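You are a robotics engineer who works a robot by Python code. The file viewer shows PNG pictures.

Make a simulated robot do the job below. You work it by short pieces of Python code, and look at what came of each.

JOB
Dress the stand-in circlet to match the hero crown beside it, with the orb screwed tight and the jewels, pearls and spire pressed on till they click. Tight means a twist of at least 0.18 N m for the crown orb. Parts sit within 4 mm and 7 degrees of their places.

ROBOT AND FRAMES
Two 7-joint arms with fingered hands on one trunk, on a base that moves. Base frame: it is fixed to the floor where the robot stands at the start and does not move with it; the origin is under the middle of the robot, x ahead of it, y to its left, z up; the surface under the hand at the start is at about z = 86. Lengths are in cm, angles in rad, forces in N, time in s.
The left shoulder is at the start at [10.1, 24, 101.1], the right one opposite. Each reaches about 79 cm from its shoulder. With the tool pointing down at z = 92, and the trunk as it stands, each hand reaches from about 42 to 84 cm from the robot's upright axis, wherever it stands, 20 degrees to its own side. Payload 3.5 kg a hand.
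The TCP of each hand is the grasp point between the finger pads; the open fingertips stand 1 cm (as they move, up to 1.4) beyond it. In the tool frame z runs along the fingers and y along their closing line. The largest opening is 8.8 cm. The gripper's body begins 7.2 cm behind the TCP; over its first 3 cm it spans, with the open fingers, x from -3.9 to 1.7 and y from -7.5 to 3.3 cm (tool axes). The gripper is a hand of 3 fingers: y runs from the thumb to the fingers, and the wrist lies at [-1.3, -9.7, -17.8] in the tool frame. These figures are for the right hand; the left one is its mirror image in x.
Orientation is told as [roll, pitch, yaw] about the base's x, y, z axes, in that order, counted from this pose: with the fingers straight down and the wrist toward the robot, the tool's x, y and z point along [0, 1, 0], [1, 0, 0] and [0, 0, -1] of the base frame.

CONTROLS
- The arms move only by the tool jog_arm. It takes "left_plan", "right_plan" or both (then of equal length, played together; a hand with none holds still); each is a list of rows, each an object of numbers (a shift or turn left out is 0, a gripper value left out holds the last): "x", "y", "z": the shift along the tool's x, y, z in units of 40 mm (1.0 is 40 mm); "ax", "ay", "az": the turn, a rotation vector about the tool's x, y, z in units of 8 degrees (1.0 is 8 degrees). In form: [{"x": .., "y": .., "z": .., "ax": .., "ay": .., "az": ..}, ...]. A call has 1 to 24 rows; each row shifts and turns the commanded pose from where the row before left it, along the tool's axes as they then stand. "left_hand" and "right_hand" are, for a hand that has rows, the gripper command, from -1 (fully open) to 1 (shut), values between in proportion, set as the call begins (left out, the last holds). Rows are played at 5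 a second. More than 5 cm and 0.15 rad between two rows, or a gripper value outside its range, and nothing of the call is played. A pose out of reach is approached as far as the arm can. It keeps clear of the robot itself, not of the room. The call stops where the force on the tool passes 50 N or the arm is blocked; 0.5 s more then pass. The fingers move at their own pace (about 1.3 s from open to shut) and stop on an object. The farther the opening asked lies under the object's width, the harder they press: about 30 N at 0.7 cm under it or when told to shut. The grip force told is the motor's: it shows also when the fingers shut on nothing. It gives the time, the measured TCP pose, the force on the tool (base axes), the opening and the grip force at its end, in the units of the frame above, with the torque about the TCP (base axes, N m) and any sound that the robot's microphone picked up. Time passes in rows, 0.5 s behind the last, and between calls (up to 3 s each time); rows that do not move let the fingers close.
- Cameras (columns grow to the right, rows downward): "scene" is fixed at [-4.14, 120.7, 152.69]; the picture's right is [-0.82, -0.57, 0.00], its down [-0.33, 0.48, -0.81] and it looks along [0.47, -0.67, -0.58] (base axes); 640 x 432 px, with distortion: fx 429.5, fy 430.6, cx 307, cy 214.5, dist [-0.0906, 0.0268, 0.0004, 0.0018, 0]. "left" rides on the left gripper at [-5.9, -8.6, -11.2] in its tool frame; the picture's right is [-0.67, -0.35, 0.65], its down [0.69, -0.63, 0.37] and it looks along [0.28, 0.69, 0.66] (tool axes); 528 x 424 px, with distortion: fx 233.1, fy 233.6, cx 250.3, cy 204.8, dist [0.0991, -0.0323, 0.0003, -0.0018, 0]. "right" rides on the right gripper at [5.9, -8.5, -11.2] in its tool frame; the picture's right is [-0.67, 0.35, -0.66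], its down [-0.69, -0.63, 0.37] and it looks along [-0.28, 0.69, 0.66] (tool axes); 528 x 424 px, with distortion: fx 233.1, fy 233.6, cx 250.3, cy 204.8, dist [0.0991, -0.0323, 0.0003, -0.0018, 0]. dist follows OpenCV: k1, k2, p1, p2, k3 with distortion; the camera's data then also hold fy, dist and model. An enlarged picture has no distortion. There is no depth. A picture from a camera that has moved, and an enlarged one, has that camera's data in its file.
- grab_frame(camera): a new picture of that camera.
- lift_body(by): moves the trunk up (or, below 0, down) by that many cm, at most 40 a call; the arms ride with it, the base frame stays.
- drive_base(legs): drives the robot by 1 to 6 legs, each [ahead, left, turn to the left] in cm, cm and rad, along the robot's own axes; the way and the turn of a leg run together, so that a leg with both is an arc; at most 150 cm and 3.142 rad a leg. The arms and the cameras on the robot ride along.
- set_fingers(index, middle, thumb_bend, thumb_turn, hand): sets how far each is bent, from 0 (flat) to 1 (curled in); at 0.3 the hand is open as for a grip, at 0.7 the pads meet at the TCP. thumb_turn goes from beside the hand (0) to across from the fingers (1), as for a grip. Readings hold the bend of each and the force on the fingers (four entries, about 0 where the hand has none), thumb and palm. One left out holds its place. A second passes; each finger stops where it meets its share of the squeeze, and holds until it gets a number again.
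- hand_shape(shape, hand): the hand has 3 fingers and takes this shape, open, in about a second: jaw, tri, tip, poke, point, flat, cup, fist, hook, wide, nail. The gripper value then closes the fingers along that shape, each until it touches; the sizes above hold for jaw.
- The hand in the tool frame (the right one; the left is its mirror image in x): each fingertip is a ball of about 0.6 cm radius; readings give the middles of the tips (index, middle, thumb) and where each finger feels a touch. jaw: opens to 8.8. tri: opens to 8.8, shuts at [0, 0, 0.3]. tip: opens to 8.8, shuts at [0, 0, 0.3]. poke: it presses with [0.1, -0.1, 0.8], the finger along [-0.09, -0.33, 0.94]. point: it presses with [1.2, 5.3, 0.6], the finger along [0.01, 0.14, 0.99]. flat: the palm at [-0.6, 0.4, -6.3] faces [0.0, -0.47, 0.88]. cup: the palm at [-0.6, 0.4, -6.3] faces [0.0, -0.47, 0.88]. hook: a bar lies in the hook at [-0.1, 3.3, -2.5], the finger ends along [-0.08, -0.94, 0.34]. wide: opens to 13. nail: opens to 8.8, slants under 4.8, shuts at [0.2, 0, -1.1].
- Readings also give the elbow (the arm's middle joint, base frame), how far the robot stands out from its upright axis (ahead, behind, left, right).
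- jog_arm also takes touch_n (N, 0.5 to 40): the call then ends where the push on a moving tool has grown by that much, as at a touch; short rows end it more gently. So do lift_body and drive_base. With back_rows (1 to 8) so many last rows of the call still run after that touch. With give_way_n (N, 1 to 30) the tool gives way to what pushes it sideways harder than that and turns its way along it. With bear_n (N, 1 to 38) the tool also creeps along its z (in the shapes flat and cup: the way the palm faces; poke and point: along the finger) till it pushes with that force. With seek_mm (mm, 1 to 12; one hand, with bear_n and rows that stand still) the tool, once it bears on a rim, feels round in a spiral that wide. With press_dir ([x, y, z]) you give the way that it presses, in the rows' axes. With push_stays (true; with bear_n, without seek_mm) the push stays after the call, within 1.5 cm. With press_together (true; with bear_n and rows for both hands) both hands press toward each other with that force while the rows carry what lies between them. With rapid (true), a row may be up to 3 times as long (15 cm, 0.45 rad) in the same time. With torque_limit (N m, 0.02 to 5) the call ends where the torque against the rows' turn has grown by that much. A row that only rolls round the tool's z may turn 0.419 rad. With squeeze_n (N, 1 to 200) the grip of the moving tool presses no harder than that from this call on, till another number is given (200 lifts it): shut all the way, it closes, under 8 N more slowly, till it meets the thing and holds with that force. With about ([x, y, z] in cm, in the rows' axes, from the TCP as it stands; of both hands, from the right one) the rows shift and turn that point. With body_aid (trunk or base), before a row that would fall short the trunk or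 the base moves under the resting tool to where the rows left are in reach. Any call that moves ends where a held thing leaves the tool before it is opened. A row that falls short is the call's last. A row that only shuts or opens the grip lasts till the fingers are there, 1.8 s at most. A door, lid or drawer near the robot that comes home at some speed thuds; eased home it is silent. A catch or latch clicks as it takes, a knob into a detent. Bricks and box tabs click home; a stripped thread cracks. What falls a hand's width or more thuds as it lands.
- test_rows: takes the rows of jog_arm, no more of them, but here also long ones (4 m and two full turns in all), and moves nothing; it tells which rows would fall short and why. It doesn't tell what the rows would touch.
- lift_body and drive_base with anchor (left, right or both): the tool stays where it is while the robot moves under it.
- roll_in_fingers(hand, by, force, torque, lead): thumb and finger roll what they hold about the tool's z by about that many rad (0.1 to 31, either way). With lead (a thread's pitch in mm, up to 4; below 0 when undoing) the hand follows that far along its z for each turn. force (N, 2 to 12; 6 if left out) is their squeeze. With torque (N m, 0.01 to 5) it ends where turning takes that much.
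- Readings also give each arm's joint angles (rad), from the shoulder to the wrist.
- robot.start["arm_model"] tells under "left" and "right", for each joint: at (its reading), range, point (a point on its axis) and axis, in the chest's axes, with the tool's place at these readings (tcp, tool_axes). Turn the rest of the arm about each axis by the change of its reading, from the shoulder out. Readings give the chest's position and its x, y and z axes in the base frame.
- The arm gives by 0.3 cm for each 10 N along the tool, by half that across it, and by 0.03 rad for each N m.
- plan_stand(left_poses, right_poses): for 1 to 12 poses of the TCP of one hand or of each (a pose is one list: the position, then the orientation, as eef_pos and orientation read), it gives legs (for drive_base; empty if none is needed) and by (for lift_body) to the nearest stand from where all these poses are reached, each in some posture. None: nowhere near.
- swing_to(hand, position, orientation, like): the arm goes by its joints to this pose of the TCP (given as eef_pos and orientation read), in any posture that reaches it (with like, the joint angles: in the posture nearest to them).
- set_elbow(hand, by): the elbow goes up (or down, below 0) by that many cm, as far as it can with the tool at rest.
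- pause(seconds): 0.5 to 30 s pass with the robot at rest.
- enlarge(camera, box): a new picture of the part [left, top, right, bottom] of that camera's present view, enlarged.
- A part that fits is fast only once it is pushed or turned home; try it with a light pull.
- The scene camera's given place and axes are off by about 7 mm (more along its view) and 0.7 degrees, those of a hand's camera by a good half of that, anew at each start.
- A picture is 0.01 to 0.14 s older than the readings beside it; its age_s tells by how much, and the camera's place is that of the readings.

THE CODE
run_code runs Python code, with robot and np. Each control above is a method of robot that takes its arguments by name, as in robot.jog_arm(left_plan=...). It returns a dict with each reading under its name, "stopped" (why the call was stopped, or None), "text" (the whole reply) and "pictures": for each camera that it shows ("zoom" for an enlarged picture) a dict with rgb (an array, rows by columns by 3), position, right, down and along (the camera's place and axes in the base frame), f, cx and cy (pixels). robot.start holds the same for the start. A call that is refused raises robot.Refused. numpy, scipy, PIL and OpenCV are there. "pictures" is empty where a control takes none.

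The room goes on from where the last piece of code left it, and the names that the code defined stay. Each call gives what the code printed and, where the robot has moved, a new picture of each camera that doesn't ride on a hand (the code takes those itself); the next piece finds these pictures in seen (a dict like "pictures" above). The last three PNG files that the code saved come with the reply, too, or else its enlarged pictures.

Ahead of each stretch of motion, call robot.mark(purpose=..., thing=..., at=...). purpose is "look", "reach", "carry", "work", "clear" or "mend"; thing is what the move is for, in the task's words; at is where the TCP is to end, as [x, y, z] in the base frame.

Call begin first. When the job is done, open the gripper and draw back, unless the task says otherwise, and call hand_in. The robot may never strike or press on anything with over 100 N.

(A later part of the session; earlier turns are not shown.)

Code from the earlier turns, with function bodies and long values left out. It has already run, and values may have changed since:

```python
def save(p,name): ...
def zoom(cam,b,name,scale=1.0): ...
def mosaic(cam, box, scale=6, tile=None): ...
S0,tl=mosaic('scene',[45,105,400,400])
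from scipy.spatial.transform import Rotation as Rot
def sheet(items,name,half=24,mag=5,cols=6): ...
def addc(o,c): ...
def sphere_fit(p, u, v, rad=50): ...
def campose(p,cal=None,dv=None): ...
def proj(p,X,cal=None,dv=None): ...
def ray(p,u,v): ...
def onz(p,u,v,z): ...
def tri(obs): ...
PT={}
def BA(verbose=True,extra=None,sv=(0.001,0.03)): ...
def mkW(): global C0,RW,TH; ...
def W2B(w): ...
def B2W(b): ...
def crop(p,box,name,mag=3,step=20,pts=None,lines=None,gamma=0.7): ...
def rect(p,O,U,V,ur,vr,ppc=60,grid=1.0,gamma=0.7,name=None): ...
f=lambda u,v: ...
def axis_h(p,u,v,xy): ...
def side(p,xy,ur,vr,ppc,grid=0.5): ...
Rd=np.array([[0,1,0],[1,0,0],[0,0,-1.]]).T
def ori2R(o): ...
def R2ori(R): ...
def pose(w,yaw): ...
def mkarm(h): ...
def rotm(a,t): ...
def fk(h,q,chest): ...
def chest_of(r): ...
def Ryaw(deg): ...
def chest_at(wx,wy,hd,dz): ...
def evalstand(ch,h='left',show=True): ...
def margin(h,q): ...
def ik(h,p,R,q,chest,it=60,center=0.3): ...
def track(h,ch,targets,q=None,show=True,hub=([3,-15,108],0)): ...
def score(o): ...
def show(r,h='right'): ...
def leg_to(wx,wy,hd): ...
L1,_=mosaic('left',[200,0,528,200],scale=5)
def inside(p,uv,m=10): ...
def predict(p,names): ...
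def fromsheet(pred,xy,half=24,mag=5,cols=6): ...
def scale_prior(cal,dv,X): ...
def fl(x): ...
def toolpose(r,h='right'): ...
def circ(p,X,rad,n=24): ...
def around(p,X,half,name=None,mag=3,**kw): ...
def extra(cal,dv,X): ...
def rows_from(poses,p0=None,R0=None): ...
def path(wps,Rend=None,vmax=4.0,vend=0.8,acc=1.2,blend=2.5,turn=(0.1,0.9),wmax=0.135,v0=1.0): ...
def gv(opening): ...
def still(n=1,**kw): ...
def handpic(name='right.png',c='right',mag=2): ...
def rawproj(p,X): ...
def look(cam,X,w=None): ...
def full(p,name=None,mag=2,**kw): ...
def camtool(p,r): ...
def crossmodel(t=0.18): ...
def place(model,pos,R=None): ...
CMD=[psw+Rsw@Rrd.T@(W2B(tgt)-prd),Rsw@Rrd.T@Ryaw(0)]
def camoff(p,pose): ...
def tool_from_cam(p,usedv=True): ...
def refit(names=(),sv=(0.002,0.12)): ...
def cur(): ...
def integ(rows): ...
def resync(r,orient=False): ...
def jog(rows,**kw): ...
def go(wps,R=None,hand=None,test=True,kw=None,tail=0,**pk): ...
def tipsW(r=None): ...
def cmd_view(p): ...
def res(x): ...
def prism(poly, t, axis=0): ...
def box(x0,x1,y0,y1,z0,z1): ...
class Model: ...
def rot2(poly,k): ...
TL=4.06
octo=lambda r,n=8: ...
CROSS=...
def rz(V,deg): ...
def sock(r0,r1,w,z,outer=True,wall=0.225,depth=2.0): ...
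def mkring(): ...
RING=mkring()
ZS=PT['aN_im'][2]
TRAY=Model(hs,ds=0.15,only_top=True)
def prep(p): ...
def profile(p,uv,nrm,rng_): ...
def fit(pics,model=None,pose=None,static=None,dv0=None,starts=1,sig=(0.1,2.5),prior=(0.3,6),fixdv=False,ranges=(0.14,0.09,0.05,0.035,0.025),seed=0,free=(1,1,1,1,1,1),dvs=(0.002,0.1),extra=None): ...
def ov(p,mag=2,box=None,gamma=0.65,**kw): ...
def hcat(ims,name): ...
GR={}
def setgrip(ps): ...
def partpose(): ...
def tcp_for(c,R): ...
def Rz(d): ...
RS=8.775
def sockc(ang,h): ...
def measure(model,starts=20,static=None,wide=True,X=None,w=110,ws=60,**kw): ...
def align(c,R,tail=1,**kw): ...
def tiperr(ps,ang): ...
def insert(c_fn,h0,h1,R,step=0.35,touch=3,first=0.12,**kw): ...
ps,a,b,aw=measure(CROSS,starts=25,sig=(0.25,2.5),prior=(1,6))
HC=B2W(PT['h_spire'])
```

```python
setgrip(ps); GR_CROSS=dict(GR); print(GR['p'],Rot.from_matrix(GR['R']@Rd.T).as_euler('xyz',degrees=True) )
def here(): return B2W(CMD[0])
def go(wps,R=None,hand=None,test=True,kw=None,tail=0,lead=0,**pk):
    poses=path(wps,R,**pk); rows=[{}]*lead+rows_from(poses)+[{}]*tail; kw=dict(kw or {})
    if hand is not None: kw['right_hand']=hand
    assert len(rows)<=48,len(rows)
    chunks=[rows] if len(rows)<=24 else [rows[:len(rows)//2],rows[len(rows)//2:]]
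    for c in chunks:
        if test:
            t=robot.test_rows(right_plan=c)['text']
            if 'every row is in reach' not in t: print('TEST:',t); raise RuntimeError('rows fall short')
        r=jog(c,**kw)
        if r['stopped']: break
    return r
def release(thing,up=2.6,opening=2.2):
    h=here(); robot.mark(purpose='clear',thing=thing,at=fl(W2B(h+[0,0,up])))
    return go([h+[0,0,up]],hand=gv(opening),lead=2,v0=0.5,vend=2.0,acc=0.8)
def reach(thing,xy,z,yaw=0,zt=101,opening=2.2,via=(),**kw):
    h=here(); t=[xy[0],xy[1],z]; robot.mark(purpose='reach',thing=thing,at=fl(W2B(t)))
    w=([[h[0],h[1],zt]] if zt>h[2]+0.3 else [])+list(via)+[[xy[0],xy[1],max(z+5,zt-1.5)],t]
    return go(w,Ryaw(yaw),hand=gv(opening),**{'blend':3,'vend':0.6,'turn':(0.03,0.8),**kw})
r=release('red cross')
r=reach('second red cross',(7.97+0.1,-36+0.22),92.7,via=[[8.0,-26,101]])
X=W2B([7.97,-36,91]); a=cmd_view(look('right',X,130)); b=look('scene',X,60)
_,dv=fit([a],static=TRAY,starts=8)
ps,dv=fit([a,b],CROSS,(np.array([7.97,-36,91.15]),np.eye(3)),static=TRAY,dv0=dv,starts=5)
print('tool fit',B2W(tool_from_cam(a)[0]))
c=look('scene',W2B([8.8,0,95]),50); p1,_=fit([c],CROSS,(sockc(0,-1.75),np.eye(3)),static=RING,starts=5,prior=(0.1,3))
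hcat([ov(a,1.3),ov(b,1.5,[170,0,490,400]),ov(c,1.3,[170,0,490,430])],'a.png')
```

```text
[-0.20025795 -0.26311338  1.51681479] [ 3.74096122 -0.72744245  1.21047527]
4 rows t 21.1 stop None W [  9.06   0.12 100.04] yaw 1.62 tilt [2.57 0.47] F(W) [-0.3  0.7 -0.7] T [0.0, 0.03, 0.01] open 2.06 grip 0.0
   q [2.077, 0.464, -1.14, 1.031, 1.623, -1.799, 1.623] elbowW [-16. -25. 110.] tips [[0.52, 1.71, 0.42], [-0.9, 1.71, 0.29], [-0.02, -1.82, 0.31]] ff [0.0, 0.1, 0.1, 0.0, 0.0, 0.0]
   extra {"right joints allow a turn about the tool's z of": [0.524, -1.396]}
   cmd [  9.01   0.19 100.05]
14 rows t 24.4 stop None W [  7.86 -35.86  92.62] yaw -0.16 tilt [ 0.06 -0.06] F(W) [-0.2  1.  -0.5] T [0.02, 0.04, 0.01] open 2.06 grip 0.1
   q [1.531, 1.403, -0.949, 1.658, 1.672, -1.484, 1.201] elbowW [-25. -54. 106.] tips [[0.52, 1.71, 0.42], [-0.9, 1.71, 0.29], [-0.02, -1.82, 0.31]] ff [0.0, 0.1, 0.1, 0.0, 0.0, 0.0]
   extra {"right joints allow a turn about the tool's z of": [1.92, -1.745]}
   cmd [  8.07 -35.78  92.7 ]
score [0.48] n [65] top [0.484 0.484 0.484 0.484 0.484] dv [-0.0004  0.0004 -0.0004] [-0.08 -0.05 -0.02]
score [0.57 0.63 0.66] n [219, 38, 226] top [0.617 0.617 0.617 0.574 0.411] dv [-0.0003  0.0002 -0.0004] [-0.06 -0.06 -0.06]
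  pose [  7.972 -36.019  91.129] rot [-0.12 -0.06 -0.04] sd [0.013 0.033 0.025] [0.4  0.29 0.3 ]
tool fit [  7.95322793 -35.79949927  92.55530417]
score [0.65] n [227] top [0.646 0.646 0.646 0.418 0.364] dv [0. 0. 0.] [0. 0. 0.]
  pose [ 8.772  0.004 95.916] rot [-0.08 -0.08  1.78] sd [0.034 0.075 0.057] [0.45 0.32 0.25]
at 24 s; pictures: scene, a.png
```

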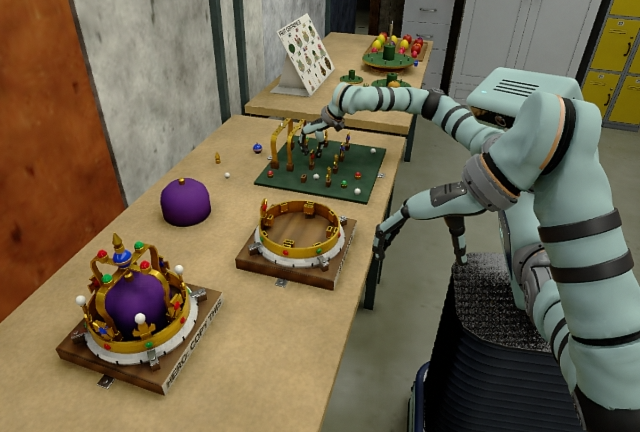

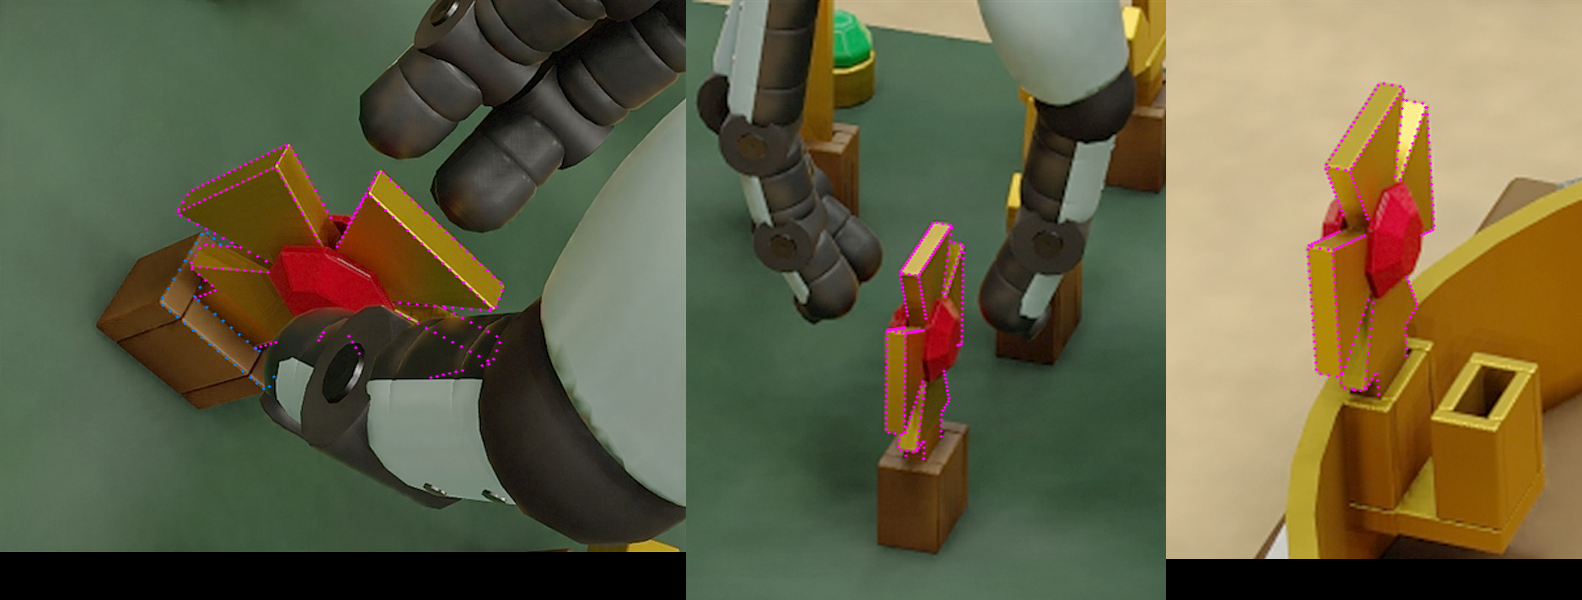

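```python
def grip(sq=12,n=6,shift=None):
    rows=([] if shift is None else rows_from([(W2B(here()+shift),CMD[1])]))
    return jog(rows+[{}]*(n-len(rows)),right_hand=1,squeeze_n=sq)
def carry(thing,c,R,final_z,zt=102,via=(),lift=3.2,**kw):
    tp,tR=tcp_for(c,R); h=here(); robot.mark(purpose='carry',thing=thing,at=fl(W2B([tp[0],tp[1],final_z])))
    w=[[h[0],h[1],zt]]+list(via)+[[tp[0],tp[1],max(zt,tp[2]+2)],tp]
    bl=[zt-h[2]-lift]+[5]*len(via)+[3]
    return go(w,tR,**{'blend':bl,'v0':0.4,'acc':0.9,'vend':0.5,'tail':1,'turn':(0.15,0.92),**kw})
def view2(a,b,name='a.png'): hcat([ov(a,1.5),ov(b,1.6,[170,0,490,400])],name)
r=grip()
GR.update(GR_CROSS)
r=carry('second red cross',sockc(180,0.45),Rz(0),97.5)
ps,a,b,aw=measure(CROSS); tiperr(ps,180); view2(a,b)
```

```text
6 rows t 26.3 stop None W [  7.89 -35.88  92.63] yaw -0.27 tilt [ 0.06 -0.  ] F(W) [ 0.7 -0.4  0. ] T [-0.06, -0.06, -0.02] open 0.0 grip 12.2
   q [1.531, 1.403, -0.949, 1.658, 1.672, -1.485, 1.203] elbowW [-25. -54. 106.] tips [[0.88, 0.28, 0.35], [-0.89, 0.54, 0.29], [-0.06, -0.71, 0.19]] ff [9.4, 5.1, 0.1, 0.0, 10.5, 0.0]
   extra {'left_mean force': [0.1, 0.05, -0.17], 'right_mean force': [0.63, -0.04, 0.29], 'right_touch': [[0.72, 0.1, 0.15], [-0.68, 0.36, 0.69], [-0.02, -0.29, 0.21]], "right joints allow a turn about the tool's z of": [1.92, -1.745]}
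   cmd [  8.07 -35.78  92.7 ]
18 rows t 30.4 stop None W [-8.7   0.11 99.82] yaw 1.04 tilt [3.77 0.47] F(W) [ 0.3 -0.6 -1. ] T [0.01, 0.0, 0.01] open 0.0 grip 11.8
   q [2.244, 0.665, -1.309, 1.819, 1.977, -2.039, 2.388] elbowW [-18. -30. 116.] tips [[0.66, 0.17, 0.26], [-0.89, 0.54, 0.29], [0.09, -0.72, 0.2]] ff [15.4, 2.8, 0.1, 0.0, 10.5, 0.0]
   extra {'right_touch': [[0.59, 0.08, 0.21], [-0.86, 0.05, 0.29], [0.01, -0.31, 0.19]], "right joints allow a turn about the tool's z of": [1.047, -2.443]}
   cmd [-8.62  0.19 99.65]
score [0.64 0.65] n [292, 813] top [0.647 0.647 0.647 0.647 0.647] dv [-0.0011 -0.0013 -0.0011] [-0.09 -0.12 -0.01]
score [0.29 0.52] n [241, 202] top [0.396 0.383 0.364 0.339 0.336] dv [-0.0011 -0.0013 -0.0011] [-0.09 -0.12 -0.01]
  pose [-8.761  0.019 98.172] rot [ 4.28 -3.38 -0.23] sd [0.013 0.021 0.029] [0.43 0.2  0.39]
score [0.31 0.72 0.44 0.67 0.54] n [244, 244, 243, 765, 202] top [0.545] dv [-0.001  -0.0013 -0.0011] [-0.09 -0.12 -0.01]
  pose [-8.775 -0.005 98.244] rot [ 5.31 -3.43 -0.8 ] sd [0.012 0.022 0.028] [0.35 0.19 0.35]
tip radial -0.247 lateral -0.368 above 0.600 rot [ 5.3 -3.4 -0.8]
at 30 s; pictures: scene, a.png
```

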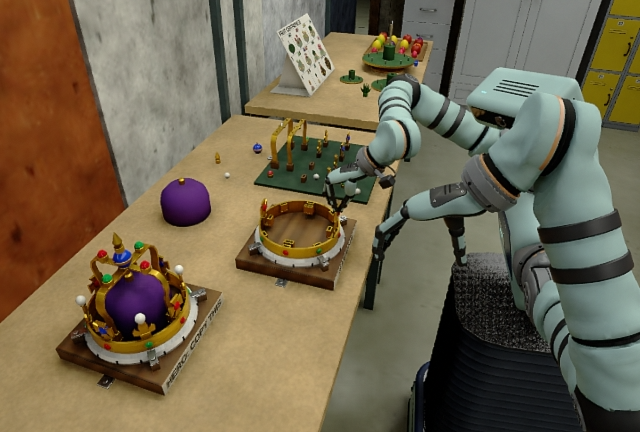

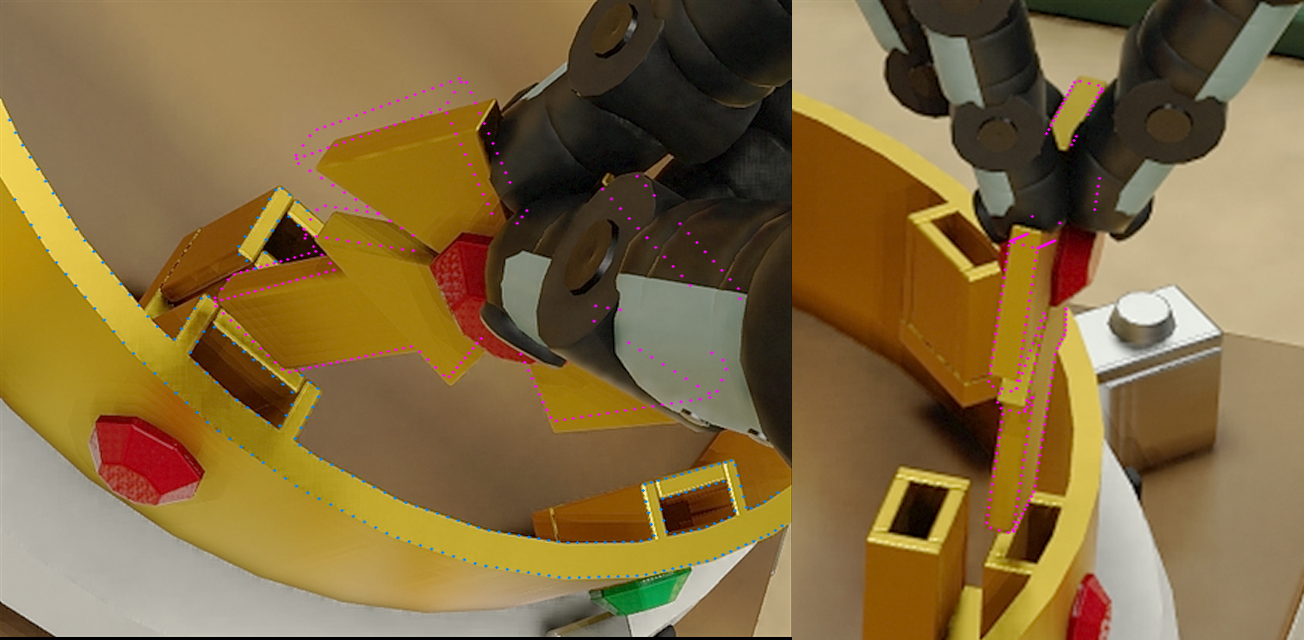

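```python
ps,a,b,aw=measure(CROSS,starts=250,sig=(0.2,7),prior=(0.6,15)); tiperr(ps,180); view2(a,b)
```

```text
score [0.65 0.64] n [292, 824] top [0.642 0.642 0.642 0.642 0.642] dv [-0.0011 -0.0013 -0.0011] [-0.09 -0.12 -0.01]
score [0.5  0.63] n [245, 217] top [0.547 0.546 0.496 0.434 0.431] dv [-0.0011 -0.0013 -0.0011] [-0.09 -0.12 -0.01]
  pose [-8.75  -0.238 98.176] rot [ 8.73 -3.43 -1.11] sd [0.01  0.012 0.018] [0.28 0.17 0.3 ]
score [0.5  0.72 0.52 0.66 0.63] n [245, 246, 248, 778, 217] top [0.611] dv [-0.0012 -0.0016 -0.0012] [-0.1  -0.12 -0.02]
  pose [-8.75  -0.238 98.173] rot [ 8.88 -3.45 -1.11] sd [0.01  0.017 0.021] [0.26 0.16 0.29]
tip radial -0.278 lateral -0.384 above 0.561 rot [ 8.9 -3.4 -1.1]
at 30 s; pictures: a.png
```

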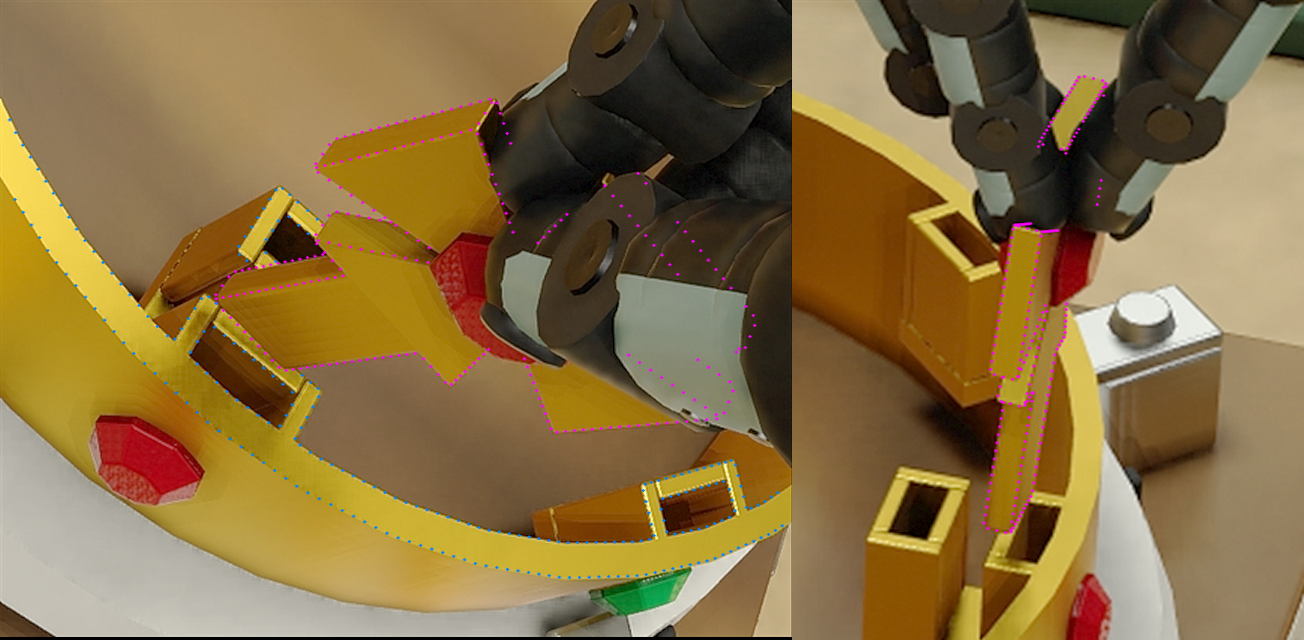

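```python
setgrip(ps)
r=align(sockc(180,0.2),Rz(0))
ps,a,b,aw=measure(CROSS,starts=20); tiperr(ps,180); view2(a,b)
```

```text
4 rows t 31.6 stop None W [-8.62  0.78 99.33] yaw 2.25 tilt [ 0.36 -7.82] F(W) [-0.7 -0.2  0.2] T [-0.01, 0.0, 0.0] open 0.0 grip 11.6
   q [2.292, 0.576, -1.36, 1.674, 2.1, -2.11, 2.288] elbowW [-18. -27. 117.] tips [[0.66, 0.17, 0.26], [-0.89, 0.54, 0.29], [0.09, -0.72, 0.2]] ff [16.0, 2.7, 0.0, 0.0, 10.5, 0.2]
   extra {'right_touch': [[0.61, 0.1, 0.18], [-0.93, 0.11, 0.31], [0.0, -0.3, 0.21]], "right joints allow a turn about the tool's z of": [0.873, -2.269]}
   cmd [-8.56  0.65 99.25]
score [0.63 0.57] n [315, 803] top [0.594 0.594 0.594 0.594 0.594] dv [ 0.0002 -0.0015 -0.0001] [-0.04 -0.04  0.02]
score [0.49 0.6 ] n [261, 212] top [0.527 0.527 0.527 0.527 0.527] dv [ 0.0002 -0.0015 -0.0001] [-0.04 -0.04  0.02]
  pose [-8.692  0.132 97.885] rot [ 0.84 -0.17  0.15] sd [0.01  0.014 0.021] [0.28 0.17 0.29]
score [0.49 0.71 0.52 0.58 0.6 ] n [261, 264, 274, 752, 213] top [0.58] dv [ 0.     -0.0016 -0.0003] [-0.04 -0.03  0.02]
  pose [-8.694  0.139 97.895] rot [ 0.8  -0.26  0.2 ] sd [0.01  0.02  0.024] [0.25 0.17 0.27]
tip radial -0.099 lateral -0.196 above 0.226 rot [ 0.8 -0.3  0.2]
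at 32 s; pictures: scene, a.png
```

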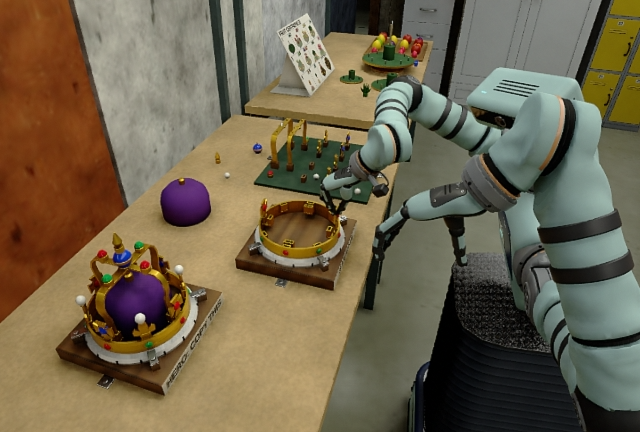

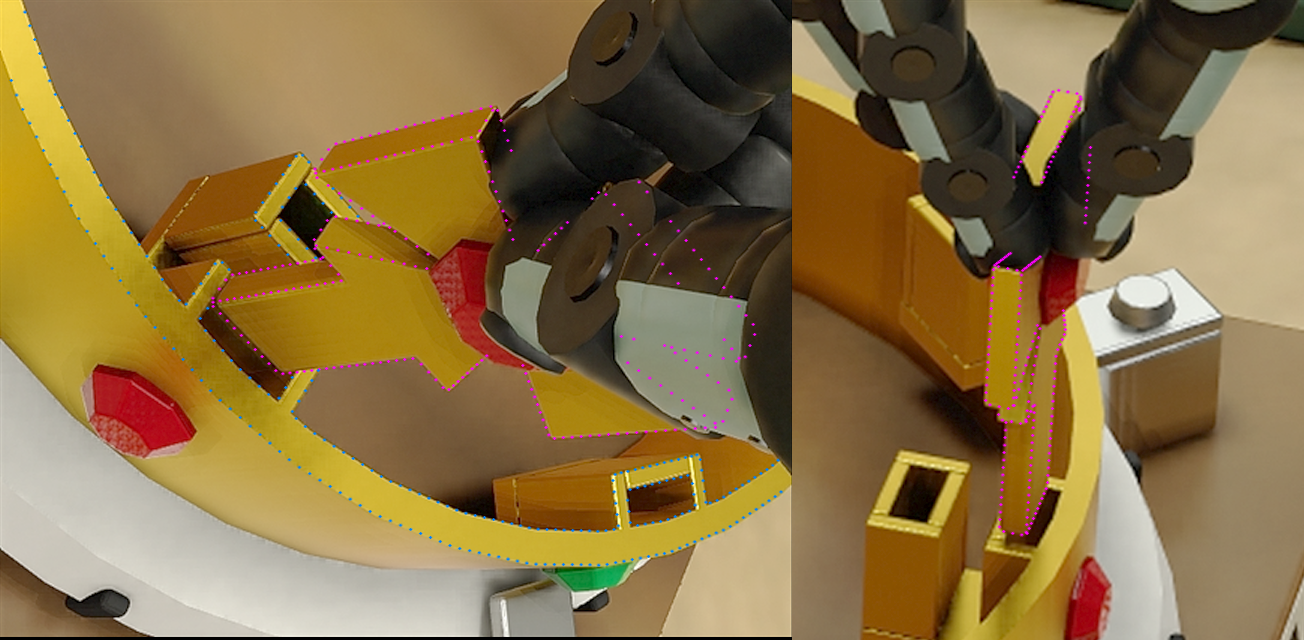

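```python
def settle_and_insert(model,ang,R,ps,tries=3,tol=(0.05,0.09),h1=-1.75):
    global a,b,aw
    for k in range(tries+1):
        e,rot=tiperr(ps,ang); setgrip(ps)
        if abs(e[0])<tol[0] and abs(e[1])<tol[1] and np.abs(rot).max()<2.0 and e[2]<0.3:
            Rk=ps[1] if np.abs(rot[:2]).max()<0.8 and abs(rot[2])<1.0 else R
            cf=lambda h:sockc(ang,h)-[0,0,TL]+Rk@[0,0,TL]
            r=insert(cf,min(e[2],0.16),h1,Rk)
            ps,a,b,aw=measure(model,starts=40,sig=(0.25,2.5),prior=(1,6)); tiperr(ps,ang); return ps,True
        if k==tries: break
        Rk=ps[1] if np.abs(rot[:2]).max()<0.8 and abs(rot[2])<1.0 else R
        r=align(sockc(ang,0.16)-[0,0,TL]+Rk@[0,0,TL],Rk)
        ps,a,b,aw=measure(model,starts=15)
    return ps,False
ps,ok=settle_and_insert(CROSS,180,Rz(0),ps); print(ok); view2(a,b)
```

```text
tip radial -0.099 lateral -0.196 above 0.226 rot [ 0.8 -0.3  0.2]
2 rows t 32.4 stop None W [-8.71  0.47 99.22] yaw 2.25 tilt [ 0.36 -7.82] F(W) [-1.1 -0.6 -0.1] T [0.0, -0.02, -0.04] open 0.0 grip 11.7
   q [2.29, 0.581, -1.361, 1.684, 2.098, -2.108, 2.293] elbowW [-18. -28. 117.] tips [[0.66, 0.17, 0.26], [-0.89, 0.54, 0.29], [0.09, -0.72, 0.2]] ff [16.0, 3.1, 0.0, 0.0, 10.7, 0.0]
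   extra {'right_touch': [[0.64, 0.11, 0.27], [-0.89, 0.01, 0.26], [0.01, -0.34, 0.16]], "right joints allow a turn about the tool's z of": [0.873, -2.269]}
   cmd [-8.66  0.45 99.19]
score [0.62 0.58] n [312, 768] top [0.596 0.596 0.596 0.596 0.596] dv [ 0.0011 -0.001  -0.0006] [-0.04 -0.05 -0.06]
score [0.46 0.59] n [266, 212] top [0.52 0.52 0.52 0.52 0.52] dv [ 0.0011 -0.001  -0.0006] [-0.04 -0.05 -0.06]
  pose [-8.743 -0.024 97.663] rot [ 1.55 -0.09 -0.16] sd [0.01  0.014 0.02 ] [0.28 0.17 0.28]
score [0.46 0.7  0.54 0.6  0.59] n [265, 258, 261, 714, 210] top [0.581] dv [ 0.001  -0.001  -0.0007] [-0.04 -0.04 -0.06]
  pose [-8.744 -0.02  97.661] rot [ 1.63 -0.1  -0.13] sd [0.01  0.02  0.023] [0.25 0.16 0.26]
tip radial -0.038 lateral -0.095 above -0.006 rot [ 1.6 -0.1 -0.1]
2 rows t 33.0 stop None W [-8.78  0.41 99.2 ] yaw 2.19 tilt [ 0.25 -9.46] F(W) [ 0.5 -0.1 -0.7] T [0.01, 0.0, 0.04] open 0.0 grip 11.5
   q [2.304, 0.569, -1.375, 1.667, 2.121, -2.126, 2.286] elbowW [-18. -27. 117.] tips [[0.66, 0.17, 0.26], [-0.89, 0.54, 0.29], [0.09, -0.72, 0.2]] ff [16.0, 3.1, 0.0, 0.0, 10.7, 0.0]
   extra {'right_touch': [[0.68, 0.11, 0.18], [-0.95, 0.02, 0.27], [0.01, -0.32, 0.25]], "right joints allow a turn about the tool's z of": [0.873, -2.269]}
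   cmd [-8.69  0.52 99.34]
score [0.62 0.59] n [321, 787] top [0.6 0.6 0.6 0.6 0.6] dv [ 0.0005 -0.0012 -0.0005] [-0.03 -0.08 -0.07]
score [0.46 0.59] n [266, 219] top [0.525 0.523 0.523 0.521 0.517] dv [ 0.0005 -0.0012 -0.0005] [-0.03 -0.08 -0.07]
  pose [-8.835 -0.091 97.753] rot [-0.01 -0.14 -0.4 ] sd [0.01  0.014 0.02 ] [0.28 0.17 0.3 ]
score [0.46 0.69 0.52 0.6  0.6 ] n [266, 270, 273, 736, 219] top [0.576] dv [ 0.0005 -0.0011 -0.0006] [-0.02 -0.08 -0.07]
  pose [-8.835 -0.088 97.747] rot [ 0.05 -0.13 -0.38] sd [0.01  0.02  0.023] [0.26 0.16 0.28]
tip radial 0.051 lateral 0.085 above 0.078 rot [ 0.1 -0.1 -0.4]
2 rows t 33.5 stop None W [-8.66  0.68 99.46] yaw 2.19 tilt [ 0.25 -9.46] F(W) [ 0.   0.  -1.2] T [0.0, -0.02, -0.01] open 0.0 grip 12.1
   q [2.307, 0.564, -1.375, 1.658, 2.122, -2.126, 2.285] elbowW [-18. -27. 117.] tips [[0.66, 0.17, 0.26], [-0.89, 0.54, 0.29], [0.09, -0.72, 0.2]] ff [16.0, 3.1, 0.0, 0.0, 10.7, 0.1]
   extra {'right_touch': [[0.55, 0.07, 0.3], [-0.93, -0.03, 0.3], [-0.02, -0.37, 0.19]], "right joints allow a turn about the tool's z of": [0.873, -2.269]}
   cmd [-8.64  0.6  99.42]
score [0.62 0.59] n [320, 792] top [0.597 0.597 0.597 0.597 0.597] dv [ 0.0011 -0.0011 -0.0011] [-0.06 -0.1  -0.12]
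score [0.46 0.59] n [264, 220] top [0.523 0.523 0.523 0.523 0.51 ] dv [ 0.0011 -0.0011 -0.0011] [-0.06 -0.1  -0.12]
  pose [-8.825  0.041 97.864] rot [-0.1  -0.23 -0.35] sd [0.009 0.014 0.02 ] [0.27 0.16 0.28]
score [0.46 0.69 0.51 0.6  0.59] n [265, 272, 273, 744, 217] top [0.574] dv [ 0.001  -0.0011 -0.0012] [-0.06 -0.09 -0.11]
  pose [-8.826  0.045 97.863] rot [-0.09 -0.27 -0.32] sd [0.01  0.02  0.022] [0.25 0.15 0.26]
tip radial 0.032 lateral -0.038 above 0.195 rot [-0.1 -0.3 -0.3]
8 rows t 35.5 stop None W [-8.59  0.52 97.47] yaw 2.19 tilt [ 0.25 -9.46] F(W) [-0.4  0.2  0.1] T [0.02, -0.04, 0.0] open 0.0 grip 12.5
   q [2.276, 0.559, -1.393, 1.686, 2.079, -2.101, 2.3] elbowW [-18. -27. 116.] tips [[0.73, 0.06, 0.25], [-0.98, 0.38, 0.13], [0.09, -0.72, 0.2]] ff [16.2, 4.2, 0.0, 0.0, 10.7, 0.1]
   extra {'right_touch': [[0.72, 0.13, 0.32], [-1.03, 0.06, 0.2], [-0.02, -0.32, 0.2]], "right joints allow a turn about the tool's z of": [0.873, -2.269]}
   cmd [-8.61  0.56 97.48]
score [0.53 0.51] n [270, 785] top [0.514 0.514 0.514 0.514 0.514] dv [ 0.0013 -0.002  -0.0009] [-0.02  0.02 -0.  ]
score [0.46 0.58] n [211, 165] top [0.496 0.496 0.49  0.395 0.387] dv [ 0.0013 -0.002  -0.0009] [-0.02  0.02 -0.  ]
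  pose [-8.754  0.06  96.068] rot [-1.49  0.88 -2.04] sd [0.011 0.017 0.023] [0.38 0.26 0.29]
score [0.47 0.66 0.5  0.52 0.58] n [211, 186, 223, 702, 164] top [0.541] dv [ 0.0012 -0.0024 -0.0012] [-0.02  0.03 -0.01]
  pose [-8.751  0.059 96.06 ] rot [-1.29  0.87 -1.95] sd [0.012 0.022 0.025] [0.34 0.25 0.27]
tip radial 0.041 lateral 0.030 above -1.607 rot [-1.3  0.9 -2. ]
True
at 35 s; pictures: scene, a.png
```

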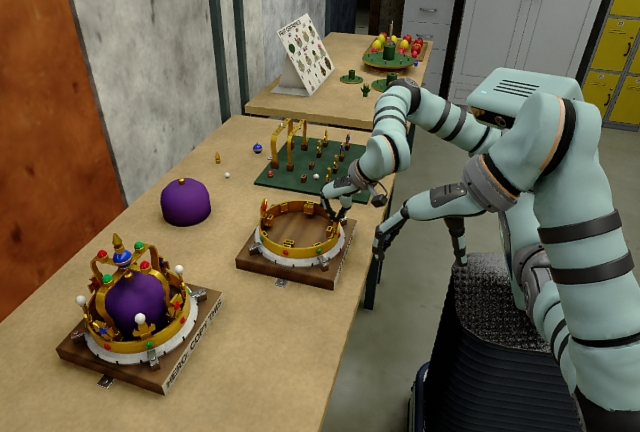

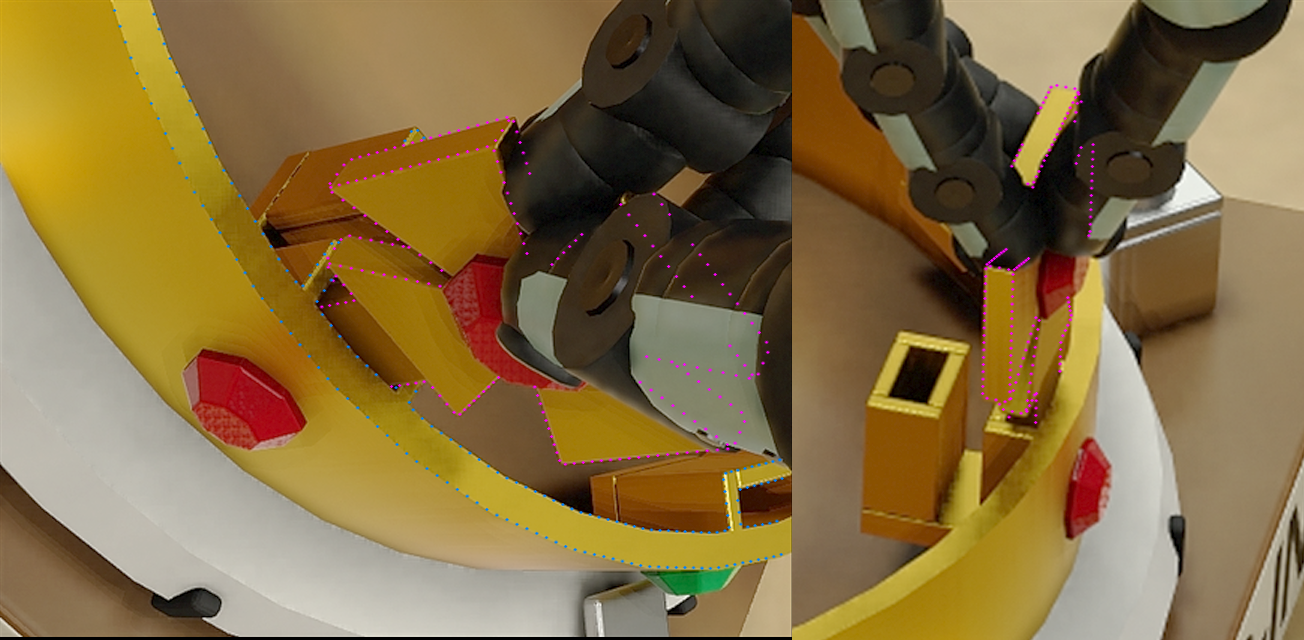

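```python
def check_placed(model,ang,yaw):
    c=look('scene',W2B(sockc(ang,-2.5)),50); p1,_=fit([c],model,(sockc(ang,-1.75),Rz(yaw)),static=RING,starts=10,prior=(0.08,3)); return c
def pregrasp(model,xy):
    global a,b
    X=W2B([*xy,91]); a=cmd_view(look('right',X,130)); b=look('scene',X,60)
    _,dv=fit([a],static=TRAY,starts=8)
    ps,dv=fit([a,b],model,(np.array([*xy,91.13]),np.eye(3)),static=TRAY,dv0=dv,starts=5,prior=(0.04,1.5))
    t=B2W(tool_from_cam(a)[0]); print('tool fit',np.round(t,2),'tool - part',np.round(t-ps[0],2)); return t-ps[0]
r=release('second red cross')
r=reach('blue cross',(0.48+0.12,-44+0.17),93.05)
d=pregrasp(CROSS,(0.48,-44)); c=check_placed(CROSS,180,0)
hcat([ov(a,1.3),ov(b,1.5,[170,0,490,400]),ov(c,1.3,[170,0,490,430])],'a.png')
```

```text
4 rows t 37.7 stop None W [ -8.68   0.56 100.12] yaw 2.19 tilt [ 0.25 -9.46] F(W) [-1.  0.  0.] T [-0.02, 0.0, -0.02] open 2.15 grip 0.0
   q [2.325, 0.567, -1.379, 1.641, 2.133, -2.119, 2.262] elbowW [-18. -27. 118.] tips [[0.53, 1.72, 0.35], [-0.93, 1.68, 0.35], [0.04, -1.87, 0.2]] ff [0.0, 0.0, 0.0, 0.0, 0.0, 0.0]
   extra {"right joints allow a turn about the tool's z of": [0.873, -2.269]}
   cmd [ -8.61   0.56 100.08]
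16 rows t 41.5 stop None W [  0.48 -43.91  93.06] yaw -0.10 tilt [-0.   -0.06] F(W) [-0.2  0.8  0.3] T [0.01, 0.03, 0.05] open 2.15 grip 0.1
   q [1.477, 1.812, -1.03, 1.892, 1.799, -1.239, 1.026] elbowW [-35. -59. 110.] tips [[0.53, 1.72, 0.35], [-0.93, 1.68, 0.35], [0.04, -1.87, 0.2]] ff [0.1, 0.1, 0.1, 0.1, 0.1, 0.0]
   extra {"right joints allow a turn about the tool's z of": [1.396, -1.571]}
   cmd [  0.6  -43.83  93.05]
score [0.45] n [75] top [0.479 0.479 0.46  0.46  0.46 ] dv [-0.0006  0.     -0.0005] [-0.07 -0.07  0.02]
score [0.59 0.61 0.67] n [188, 46, 218] top [0.63  0.63  0.63  0.63  0.454] dv [-0.0005 -0.0003 -0.0005] [-0.06 -0.13 -0.04]
  pose [  0.451 -43.993  91.14 ] rot [ 0.13 -0.04 -0.04] sd [0.01  0.026 0.019] [0.4  0.28 0.31]
tool fit [  0.51 -44.    93.01] tool - part [ 0.05 -0.    1.87]
score [0.65] n [215] top [0.646 0.646 0.646 0.642 0.563] dv [0. 0. 0.] [0. 0. 0.]
  pose [-8.814 -0.002 95.916] rot [-0.05  0.26 -0.21] sd [0.015 0.063 0.05 ] [0.69 0.29 0.27]
at 41 s; pictures: scene, a.png
```

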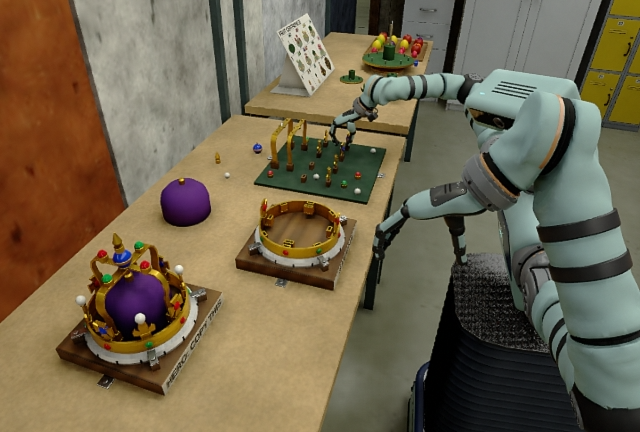

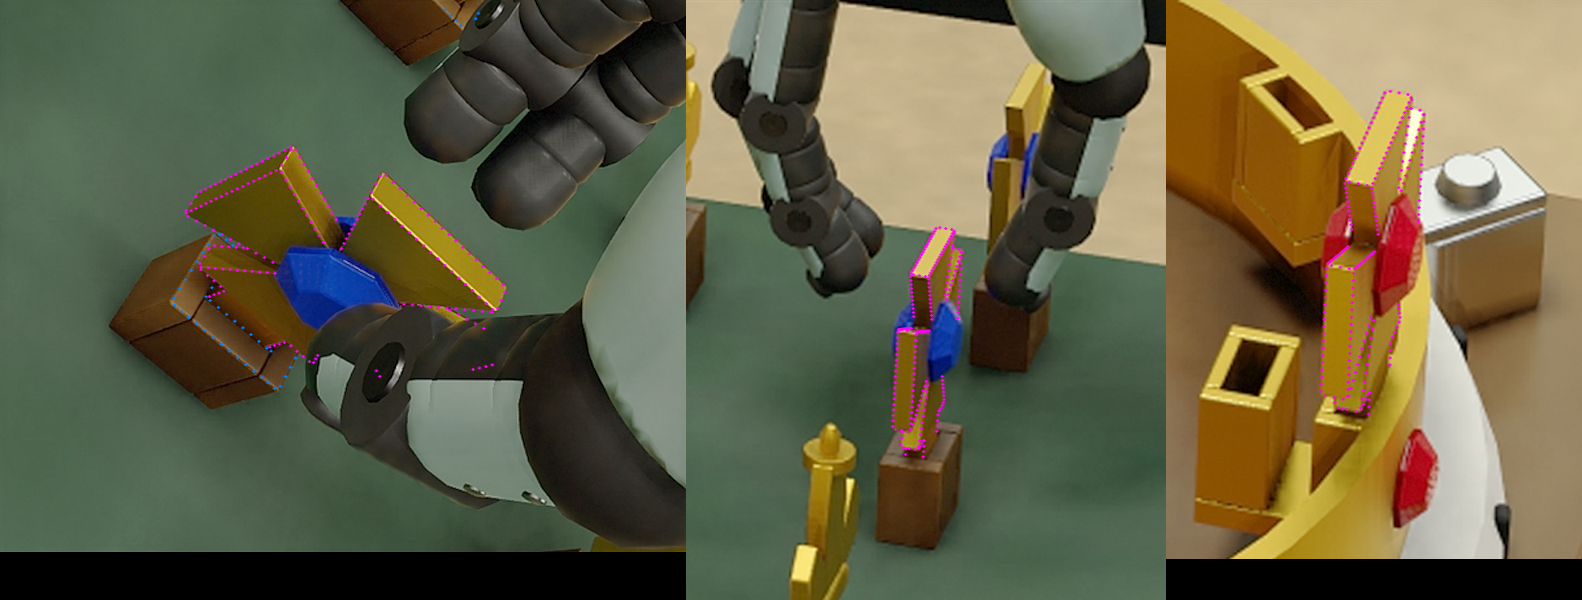

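```python
def nominal_grip(dz=1.87,pitch=2.5):
    GR['p']=np.array([-0.15,-0.24,dz]); GR['R']=Rd.T@Rot.from_euler('y',pitch,degrees=True).as_matrix()
r=grip(shift=np.array([0.04,0.11,-0.02]))
nominal_grip()
r=carry('blue cross',sockc(90,0.45),Rz(90),97.8,zt=102.3)
ps,a,b,aw=measure(CROSS,starts=120,sig=(0.2,5),prior=(0.6,12)); tiperr(ps,90); view2(a,b)
```

```text
6 rows t 43.0 stop None W [  0.51 -43.96  93.05] yaw -0.10 tilt [-0.   -0.06] F(W) [0.3 0.6 0.5] T [-0.01, 0.0, 0.02] open 0.2 grip 12.2
   q [1.477, 1.808, -1.03, 1.892, 1.796, -1.239, 1.031] elbowW [-35. -58. 110.] tips [[0.51, 0.43, 0.3], [-0.89, 0.39, 0.33], [0.04, -0.81, 0.22]] ff [7.3, 3.5, 0.0, 0.0, 10.4, 0.0]
   extra {'left_mean force': [-0.17, 0.24, 0.02], 'right_mean force': [0.24, -0.07, 0.45], 'right_touch': [[0.51, -0.01, 0.29], [-0.9, -0.03, 0.28], [0.03, -0.4, 0.16]], "right joints allow a turn about the tool's z of": [1.396, -1.571]}
   cmd [  0.64 -43.72  93.03]
22 rows t 48.3 stop None W [  0.03   8.86 100.03] yaw 89.74 tilt [0.13 2.69] F(W) [ 0.4  0.9 -0.7] T [0.01, 0.02, -0.01] open 0.02 grip 11.9
   q [1.986, 0.328, -0.836, 0.84, 2.176, -1.634, -0.04] elbowW [-16. -23. 107.] tips [[0.65, 0.29, 0.33], [-0.96, 0.37, 0.3], [0.06, -0.85, 0.21]] ff [7.4, 3.8, 0.1, 0.0, 11.1, 0.0]
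   extra {'right_touch': [[0.69, 0.02, 0.34], [-1.02, -0.03, 0.29], [0.11, -0.47, 0.25]], "right joints allow a turn about the tool's z of": [1.745, -0.175]}
   cmd [ -0.15   8.93 100.  ]
score [0.71 0.77] n [207, 408] top [0.749 0.749 0.749 0.749 0.749] dv [-0.001  -0.0003 -0.0007] [ 0.05 -0.03 -0.07]
score [0.64 0.56] n [251, 261] top [0.606 0.606 0.606 0.606 0.603] dv [-0.001  -0.0003 -0.0007] [ 0.05 -0.03 -0.07]
  pose [-0.1    8.732 98.109] rot [ 1.16 -0.5  89.56] sd [0.005 0.008 0.009] [0.22 0.15 0.3 ]
score [0.64 0.77 0.68 0.8  0.57] n [251, 188, 258, 389, 260] top [0.691] dv [-0.001   0.0002 -0.0009] [ 0.05 -0.05 -0.05]
  pose [-0.098  8.733 98.111] rot [ 1.22 -0.5  89.54] sd [0.007 0.009 0.01 ] [0.21 0.15 0.27]
tip radial -0.006 lateral 0.184 above 0.444 rot [ 1.2 -0.5 -0.5]
at 48 s; pictures: scene, a.png
```

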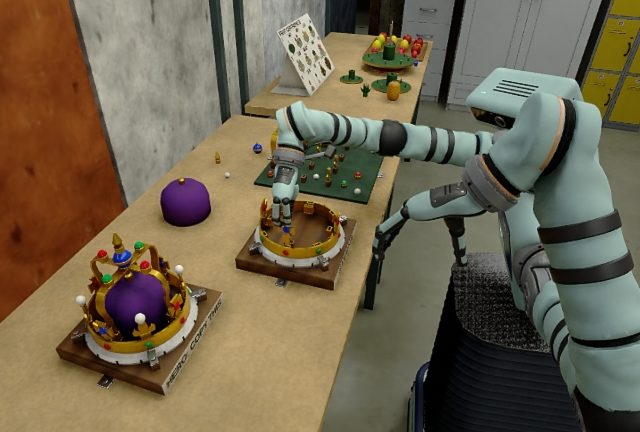

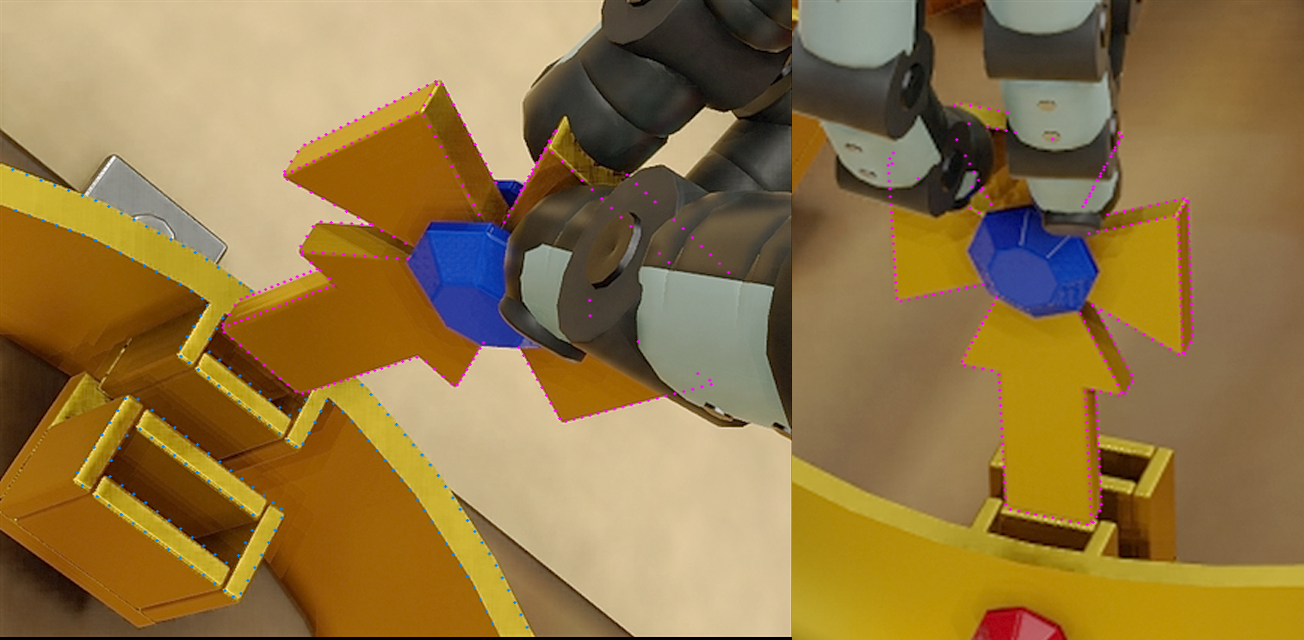

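```python
ps,ok=settle_and_insert(CROSS,90,Rz(90),ps); print(ok); view2(a,b)
```

```text
tip radial -0.006 lateral 0.184 above 0.444 rot [ 1.2 -0.5 -0.5]
2 rows t 48.8 stop None W [-0.03  8.97 99.65] yaw 90.25 tilt [1.14 2.07] F(W) [ 0.2  0.9 -0.2] T [-0.01, 0.02, 0.04] open 0.02 grip 12.6
   q [1.983, 0.33, -0.843, 0.853, 2.161, -1.63, -0.047] elbowW [-16. -23. 107.] tips [[0.65, 0.29, 0.33], [-0.96, 0.37, 0.3], [0.06, -0.85, 0.21]] ff [7.2, 3.8, 0.0, 0.0, 11.1, 0.1]
   extra {'right_touch': [[0.72, 0.05, 0.28], [-1.05, 0.04, 0.29], [0.1, -0.39, 0.34]], "right joints allow a turn about the tool's z of": [1.92, -0.175]}
   cmd [-0.09  8.99 99.71]
score [0.69 0.76] n [209, 409] top [0.733 0.733 0.733 0.733 0.733] dv [-0.0014  0.0004 -0.0013] [-0.02 -0.07 -0.05]
score [0.61 0.56] n [260, 270] top [0.593 0.591 0.591 0.591 0.591] dv [-0.0014  0.0004 -0.0013] [-0.02 -0.07 -0.05]
  pose [-0.029  8.669 97.83 ] rot [-0.04  0.24 90.06] sd [0.006 0.008 0.01 ] [0.25 0.15 0.31]
score [0.61 0.75 0.63 0.79 0.56] n [260, 188, 270, 389, 258] top [0.669] dv [-0.0016  0.0014 -0.0016] [-0.01 -0.09 -0.01]
  pose [-0.023  8.668 97.834] rot [ 0.08  0.24 90.01] sd [0.007 0.009 0.01 ] [0.23 0.15 0.27]
tip radial -0.123 lateral 0.029 above 0.165 rot [0.1 0.2 0. ]
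2 rows t 49.3 stop None W [-0.1   9.15 99.64] yaw 90.25 tilt [1.02 2.07] F(W) [-0.4 -0.4  0.3] T [0.03, 0.0, 0.0] open 0.02 grip 12.7
   q [1.986, 0.323, -0.841, 0.841, 2.161, -1.632, -0.052] elbowW [-16. -23. 107.] tips [[0.65, 0.29, 0.33], [-0.96, 0.37, 0.3], [0.06, -0.85, 0.21]] ff [7.3, 3.8, 0.0, 0.1, 11.2, 0.1]
   extra {'right_touch': [[0.68, 0.0, 0.33], [-1.03, 0.06, 0.3], [0.07, -0.45, 0.29]], "right joints allow a turn about the tool's z of": [1.745, -0.175]}
   cmd [-0.07  9.11 99.71]
score [0.32 0.49] n [203, 404] top [0.416 0.406 0.4   0.4   0.4  ] dv [ 0.0009 -0.002   0.001 ] [ 0.19 -0.02  0.06]
score [0.3  0.55] n [266, 277] top [0.438 0.436 0.427 0.424 0.415] dv [ 0.0009 -0.002   0.001 ] [ 0.19 -0.02  0.06]
  pose [ 0.044  8.729 97.828] rot [-0.18  0.91 89.55] sd [0.008 0.01  0.012] [0.24 0.18 0.46]
score [0.3  0.33 0.49 0.5  0.56] n [277, 181, 280, 382, 276] top [0.439] dv [ 0.001  -0.0019  0.0009] [ 0.19 -0.03  0.07]
  pose [ 0.051  8.716 97.816] rot [-0.12  0.78 90.06] sd [0.008 0.011 0.011] [0.22 0.18 0.41]
tip radial -0.114 lateral -0.059 above 0.148 rot [-0.1  0.8  0.1]
2 rows t 50.0 stop None W [ 0.04  9.08 99.61] yaw 90.25 tilt [1.14 2.07] F(W) [ 0.4  0.4 -1. ] T [0.0, 0.0, -0.01] open 0.02 grip 11.9
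   q [1.99, 0.319, -0.841, 0.836, 2.159, -1.632, -0.052] elbowW [-16. -22. 107.] tips [[0.4, 0.43, 0.37], [-0.92, 0.39, 0.36], [-0.04, -0.76, 0.14]] ff [7.0, 3.8, 0.0, 0.1, 10.8, 0.1]
   extra {'right_touch': [[0.3, -0.07, 0.34], [-0.84, -0.02, 0.32], [-0.01, -0.36, 0.26]], "right joints allow a turn about the tool's z of": [1.745, -0.175]}
   cmd [-0.12  9.23 99.72]
score [0.69 0.77] n [207, 407] top [0.738 0.737 0.737 0.737 0.72 ] dv [-0.0013 -0.0005 -0.0009] [ 0.05 -0.09 -0.06]
score [0.58 0.57] n [263, 270] top [0.576 0.576 0.576 0.576 0.576] dv [-0.0013 -0.0005 -0.0009] [ 0.05 -0.09 -0.06]
  pose [ 0.1    8.92  97.857] rot [-0.88  0.06 88.22] sd [0.006 0.008 0.009] [0.24 0.15 0.3 ]
score [0.58 0.75 0.64 0.79 0.57] n [263, 190, 261, 390, 271] top [0.667] dv [-0.0015 -0.0002 -0.0011] [ 0.05 -0.1  -0.03]
  pose [ 0.102  8.921 97.86 ] rot [-0.84  0.04 88.2 ] sd [0.007 0.009 0.01 ] [0.21 0.15 0.26]
tip radial 0.142 lateral -0.161 above 0.191 rot [-0.8  0.  -1.8]
False
at 50 s; pictures: scene, a.png
```

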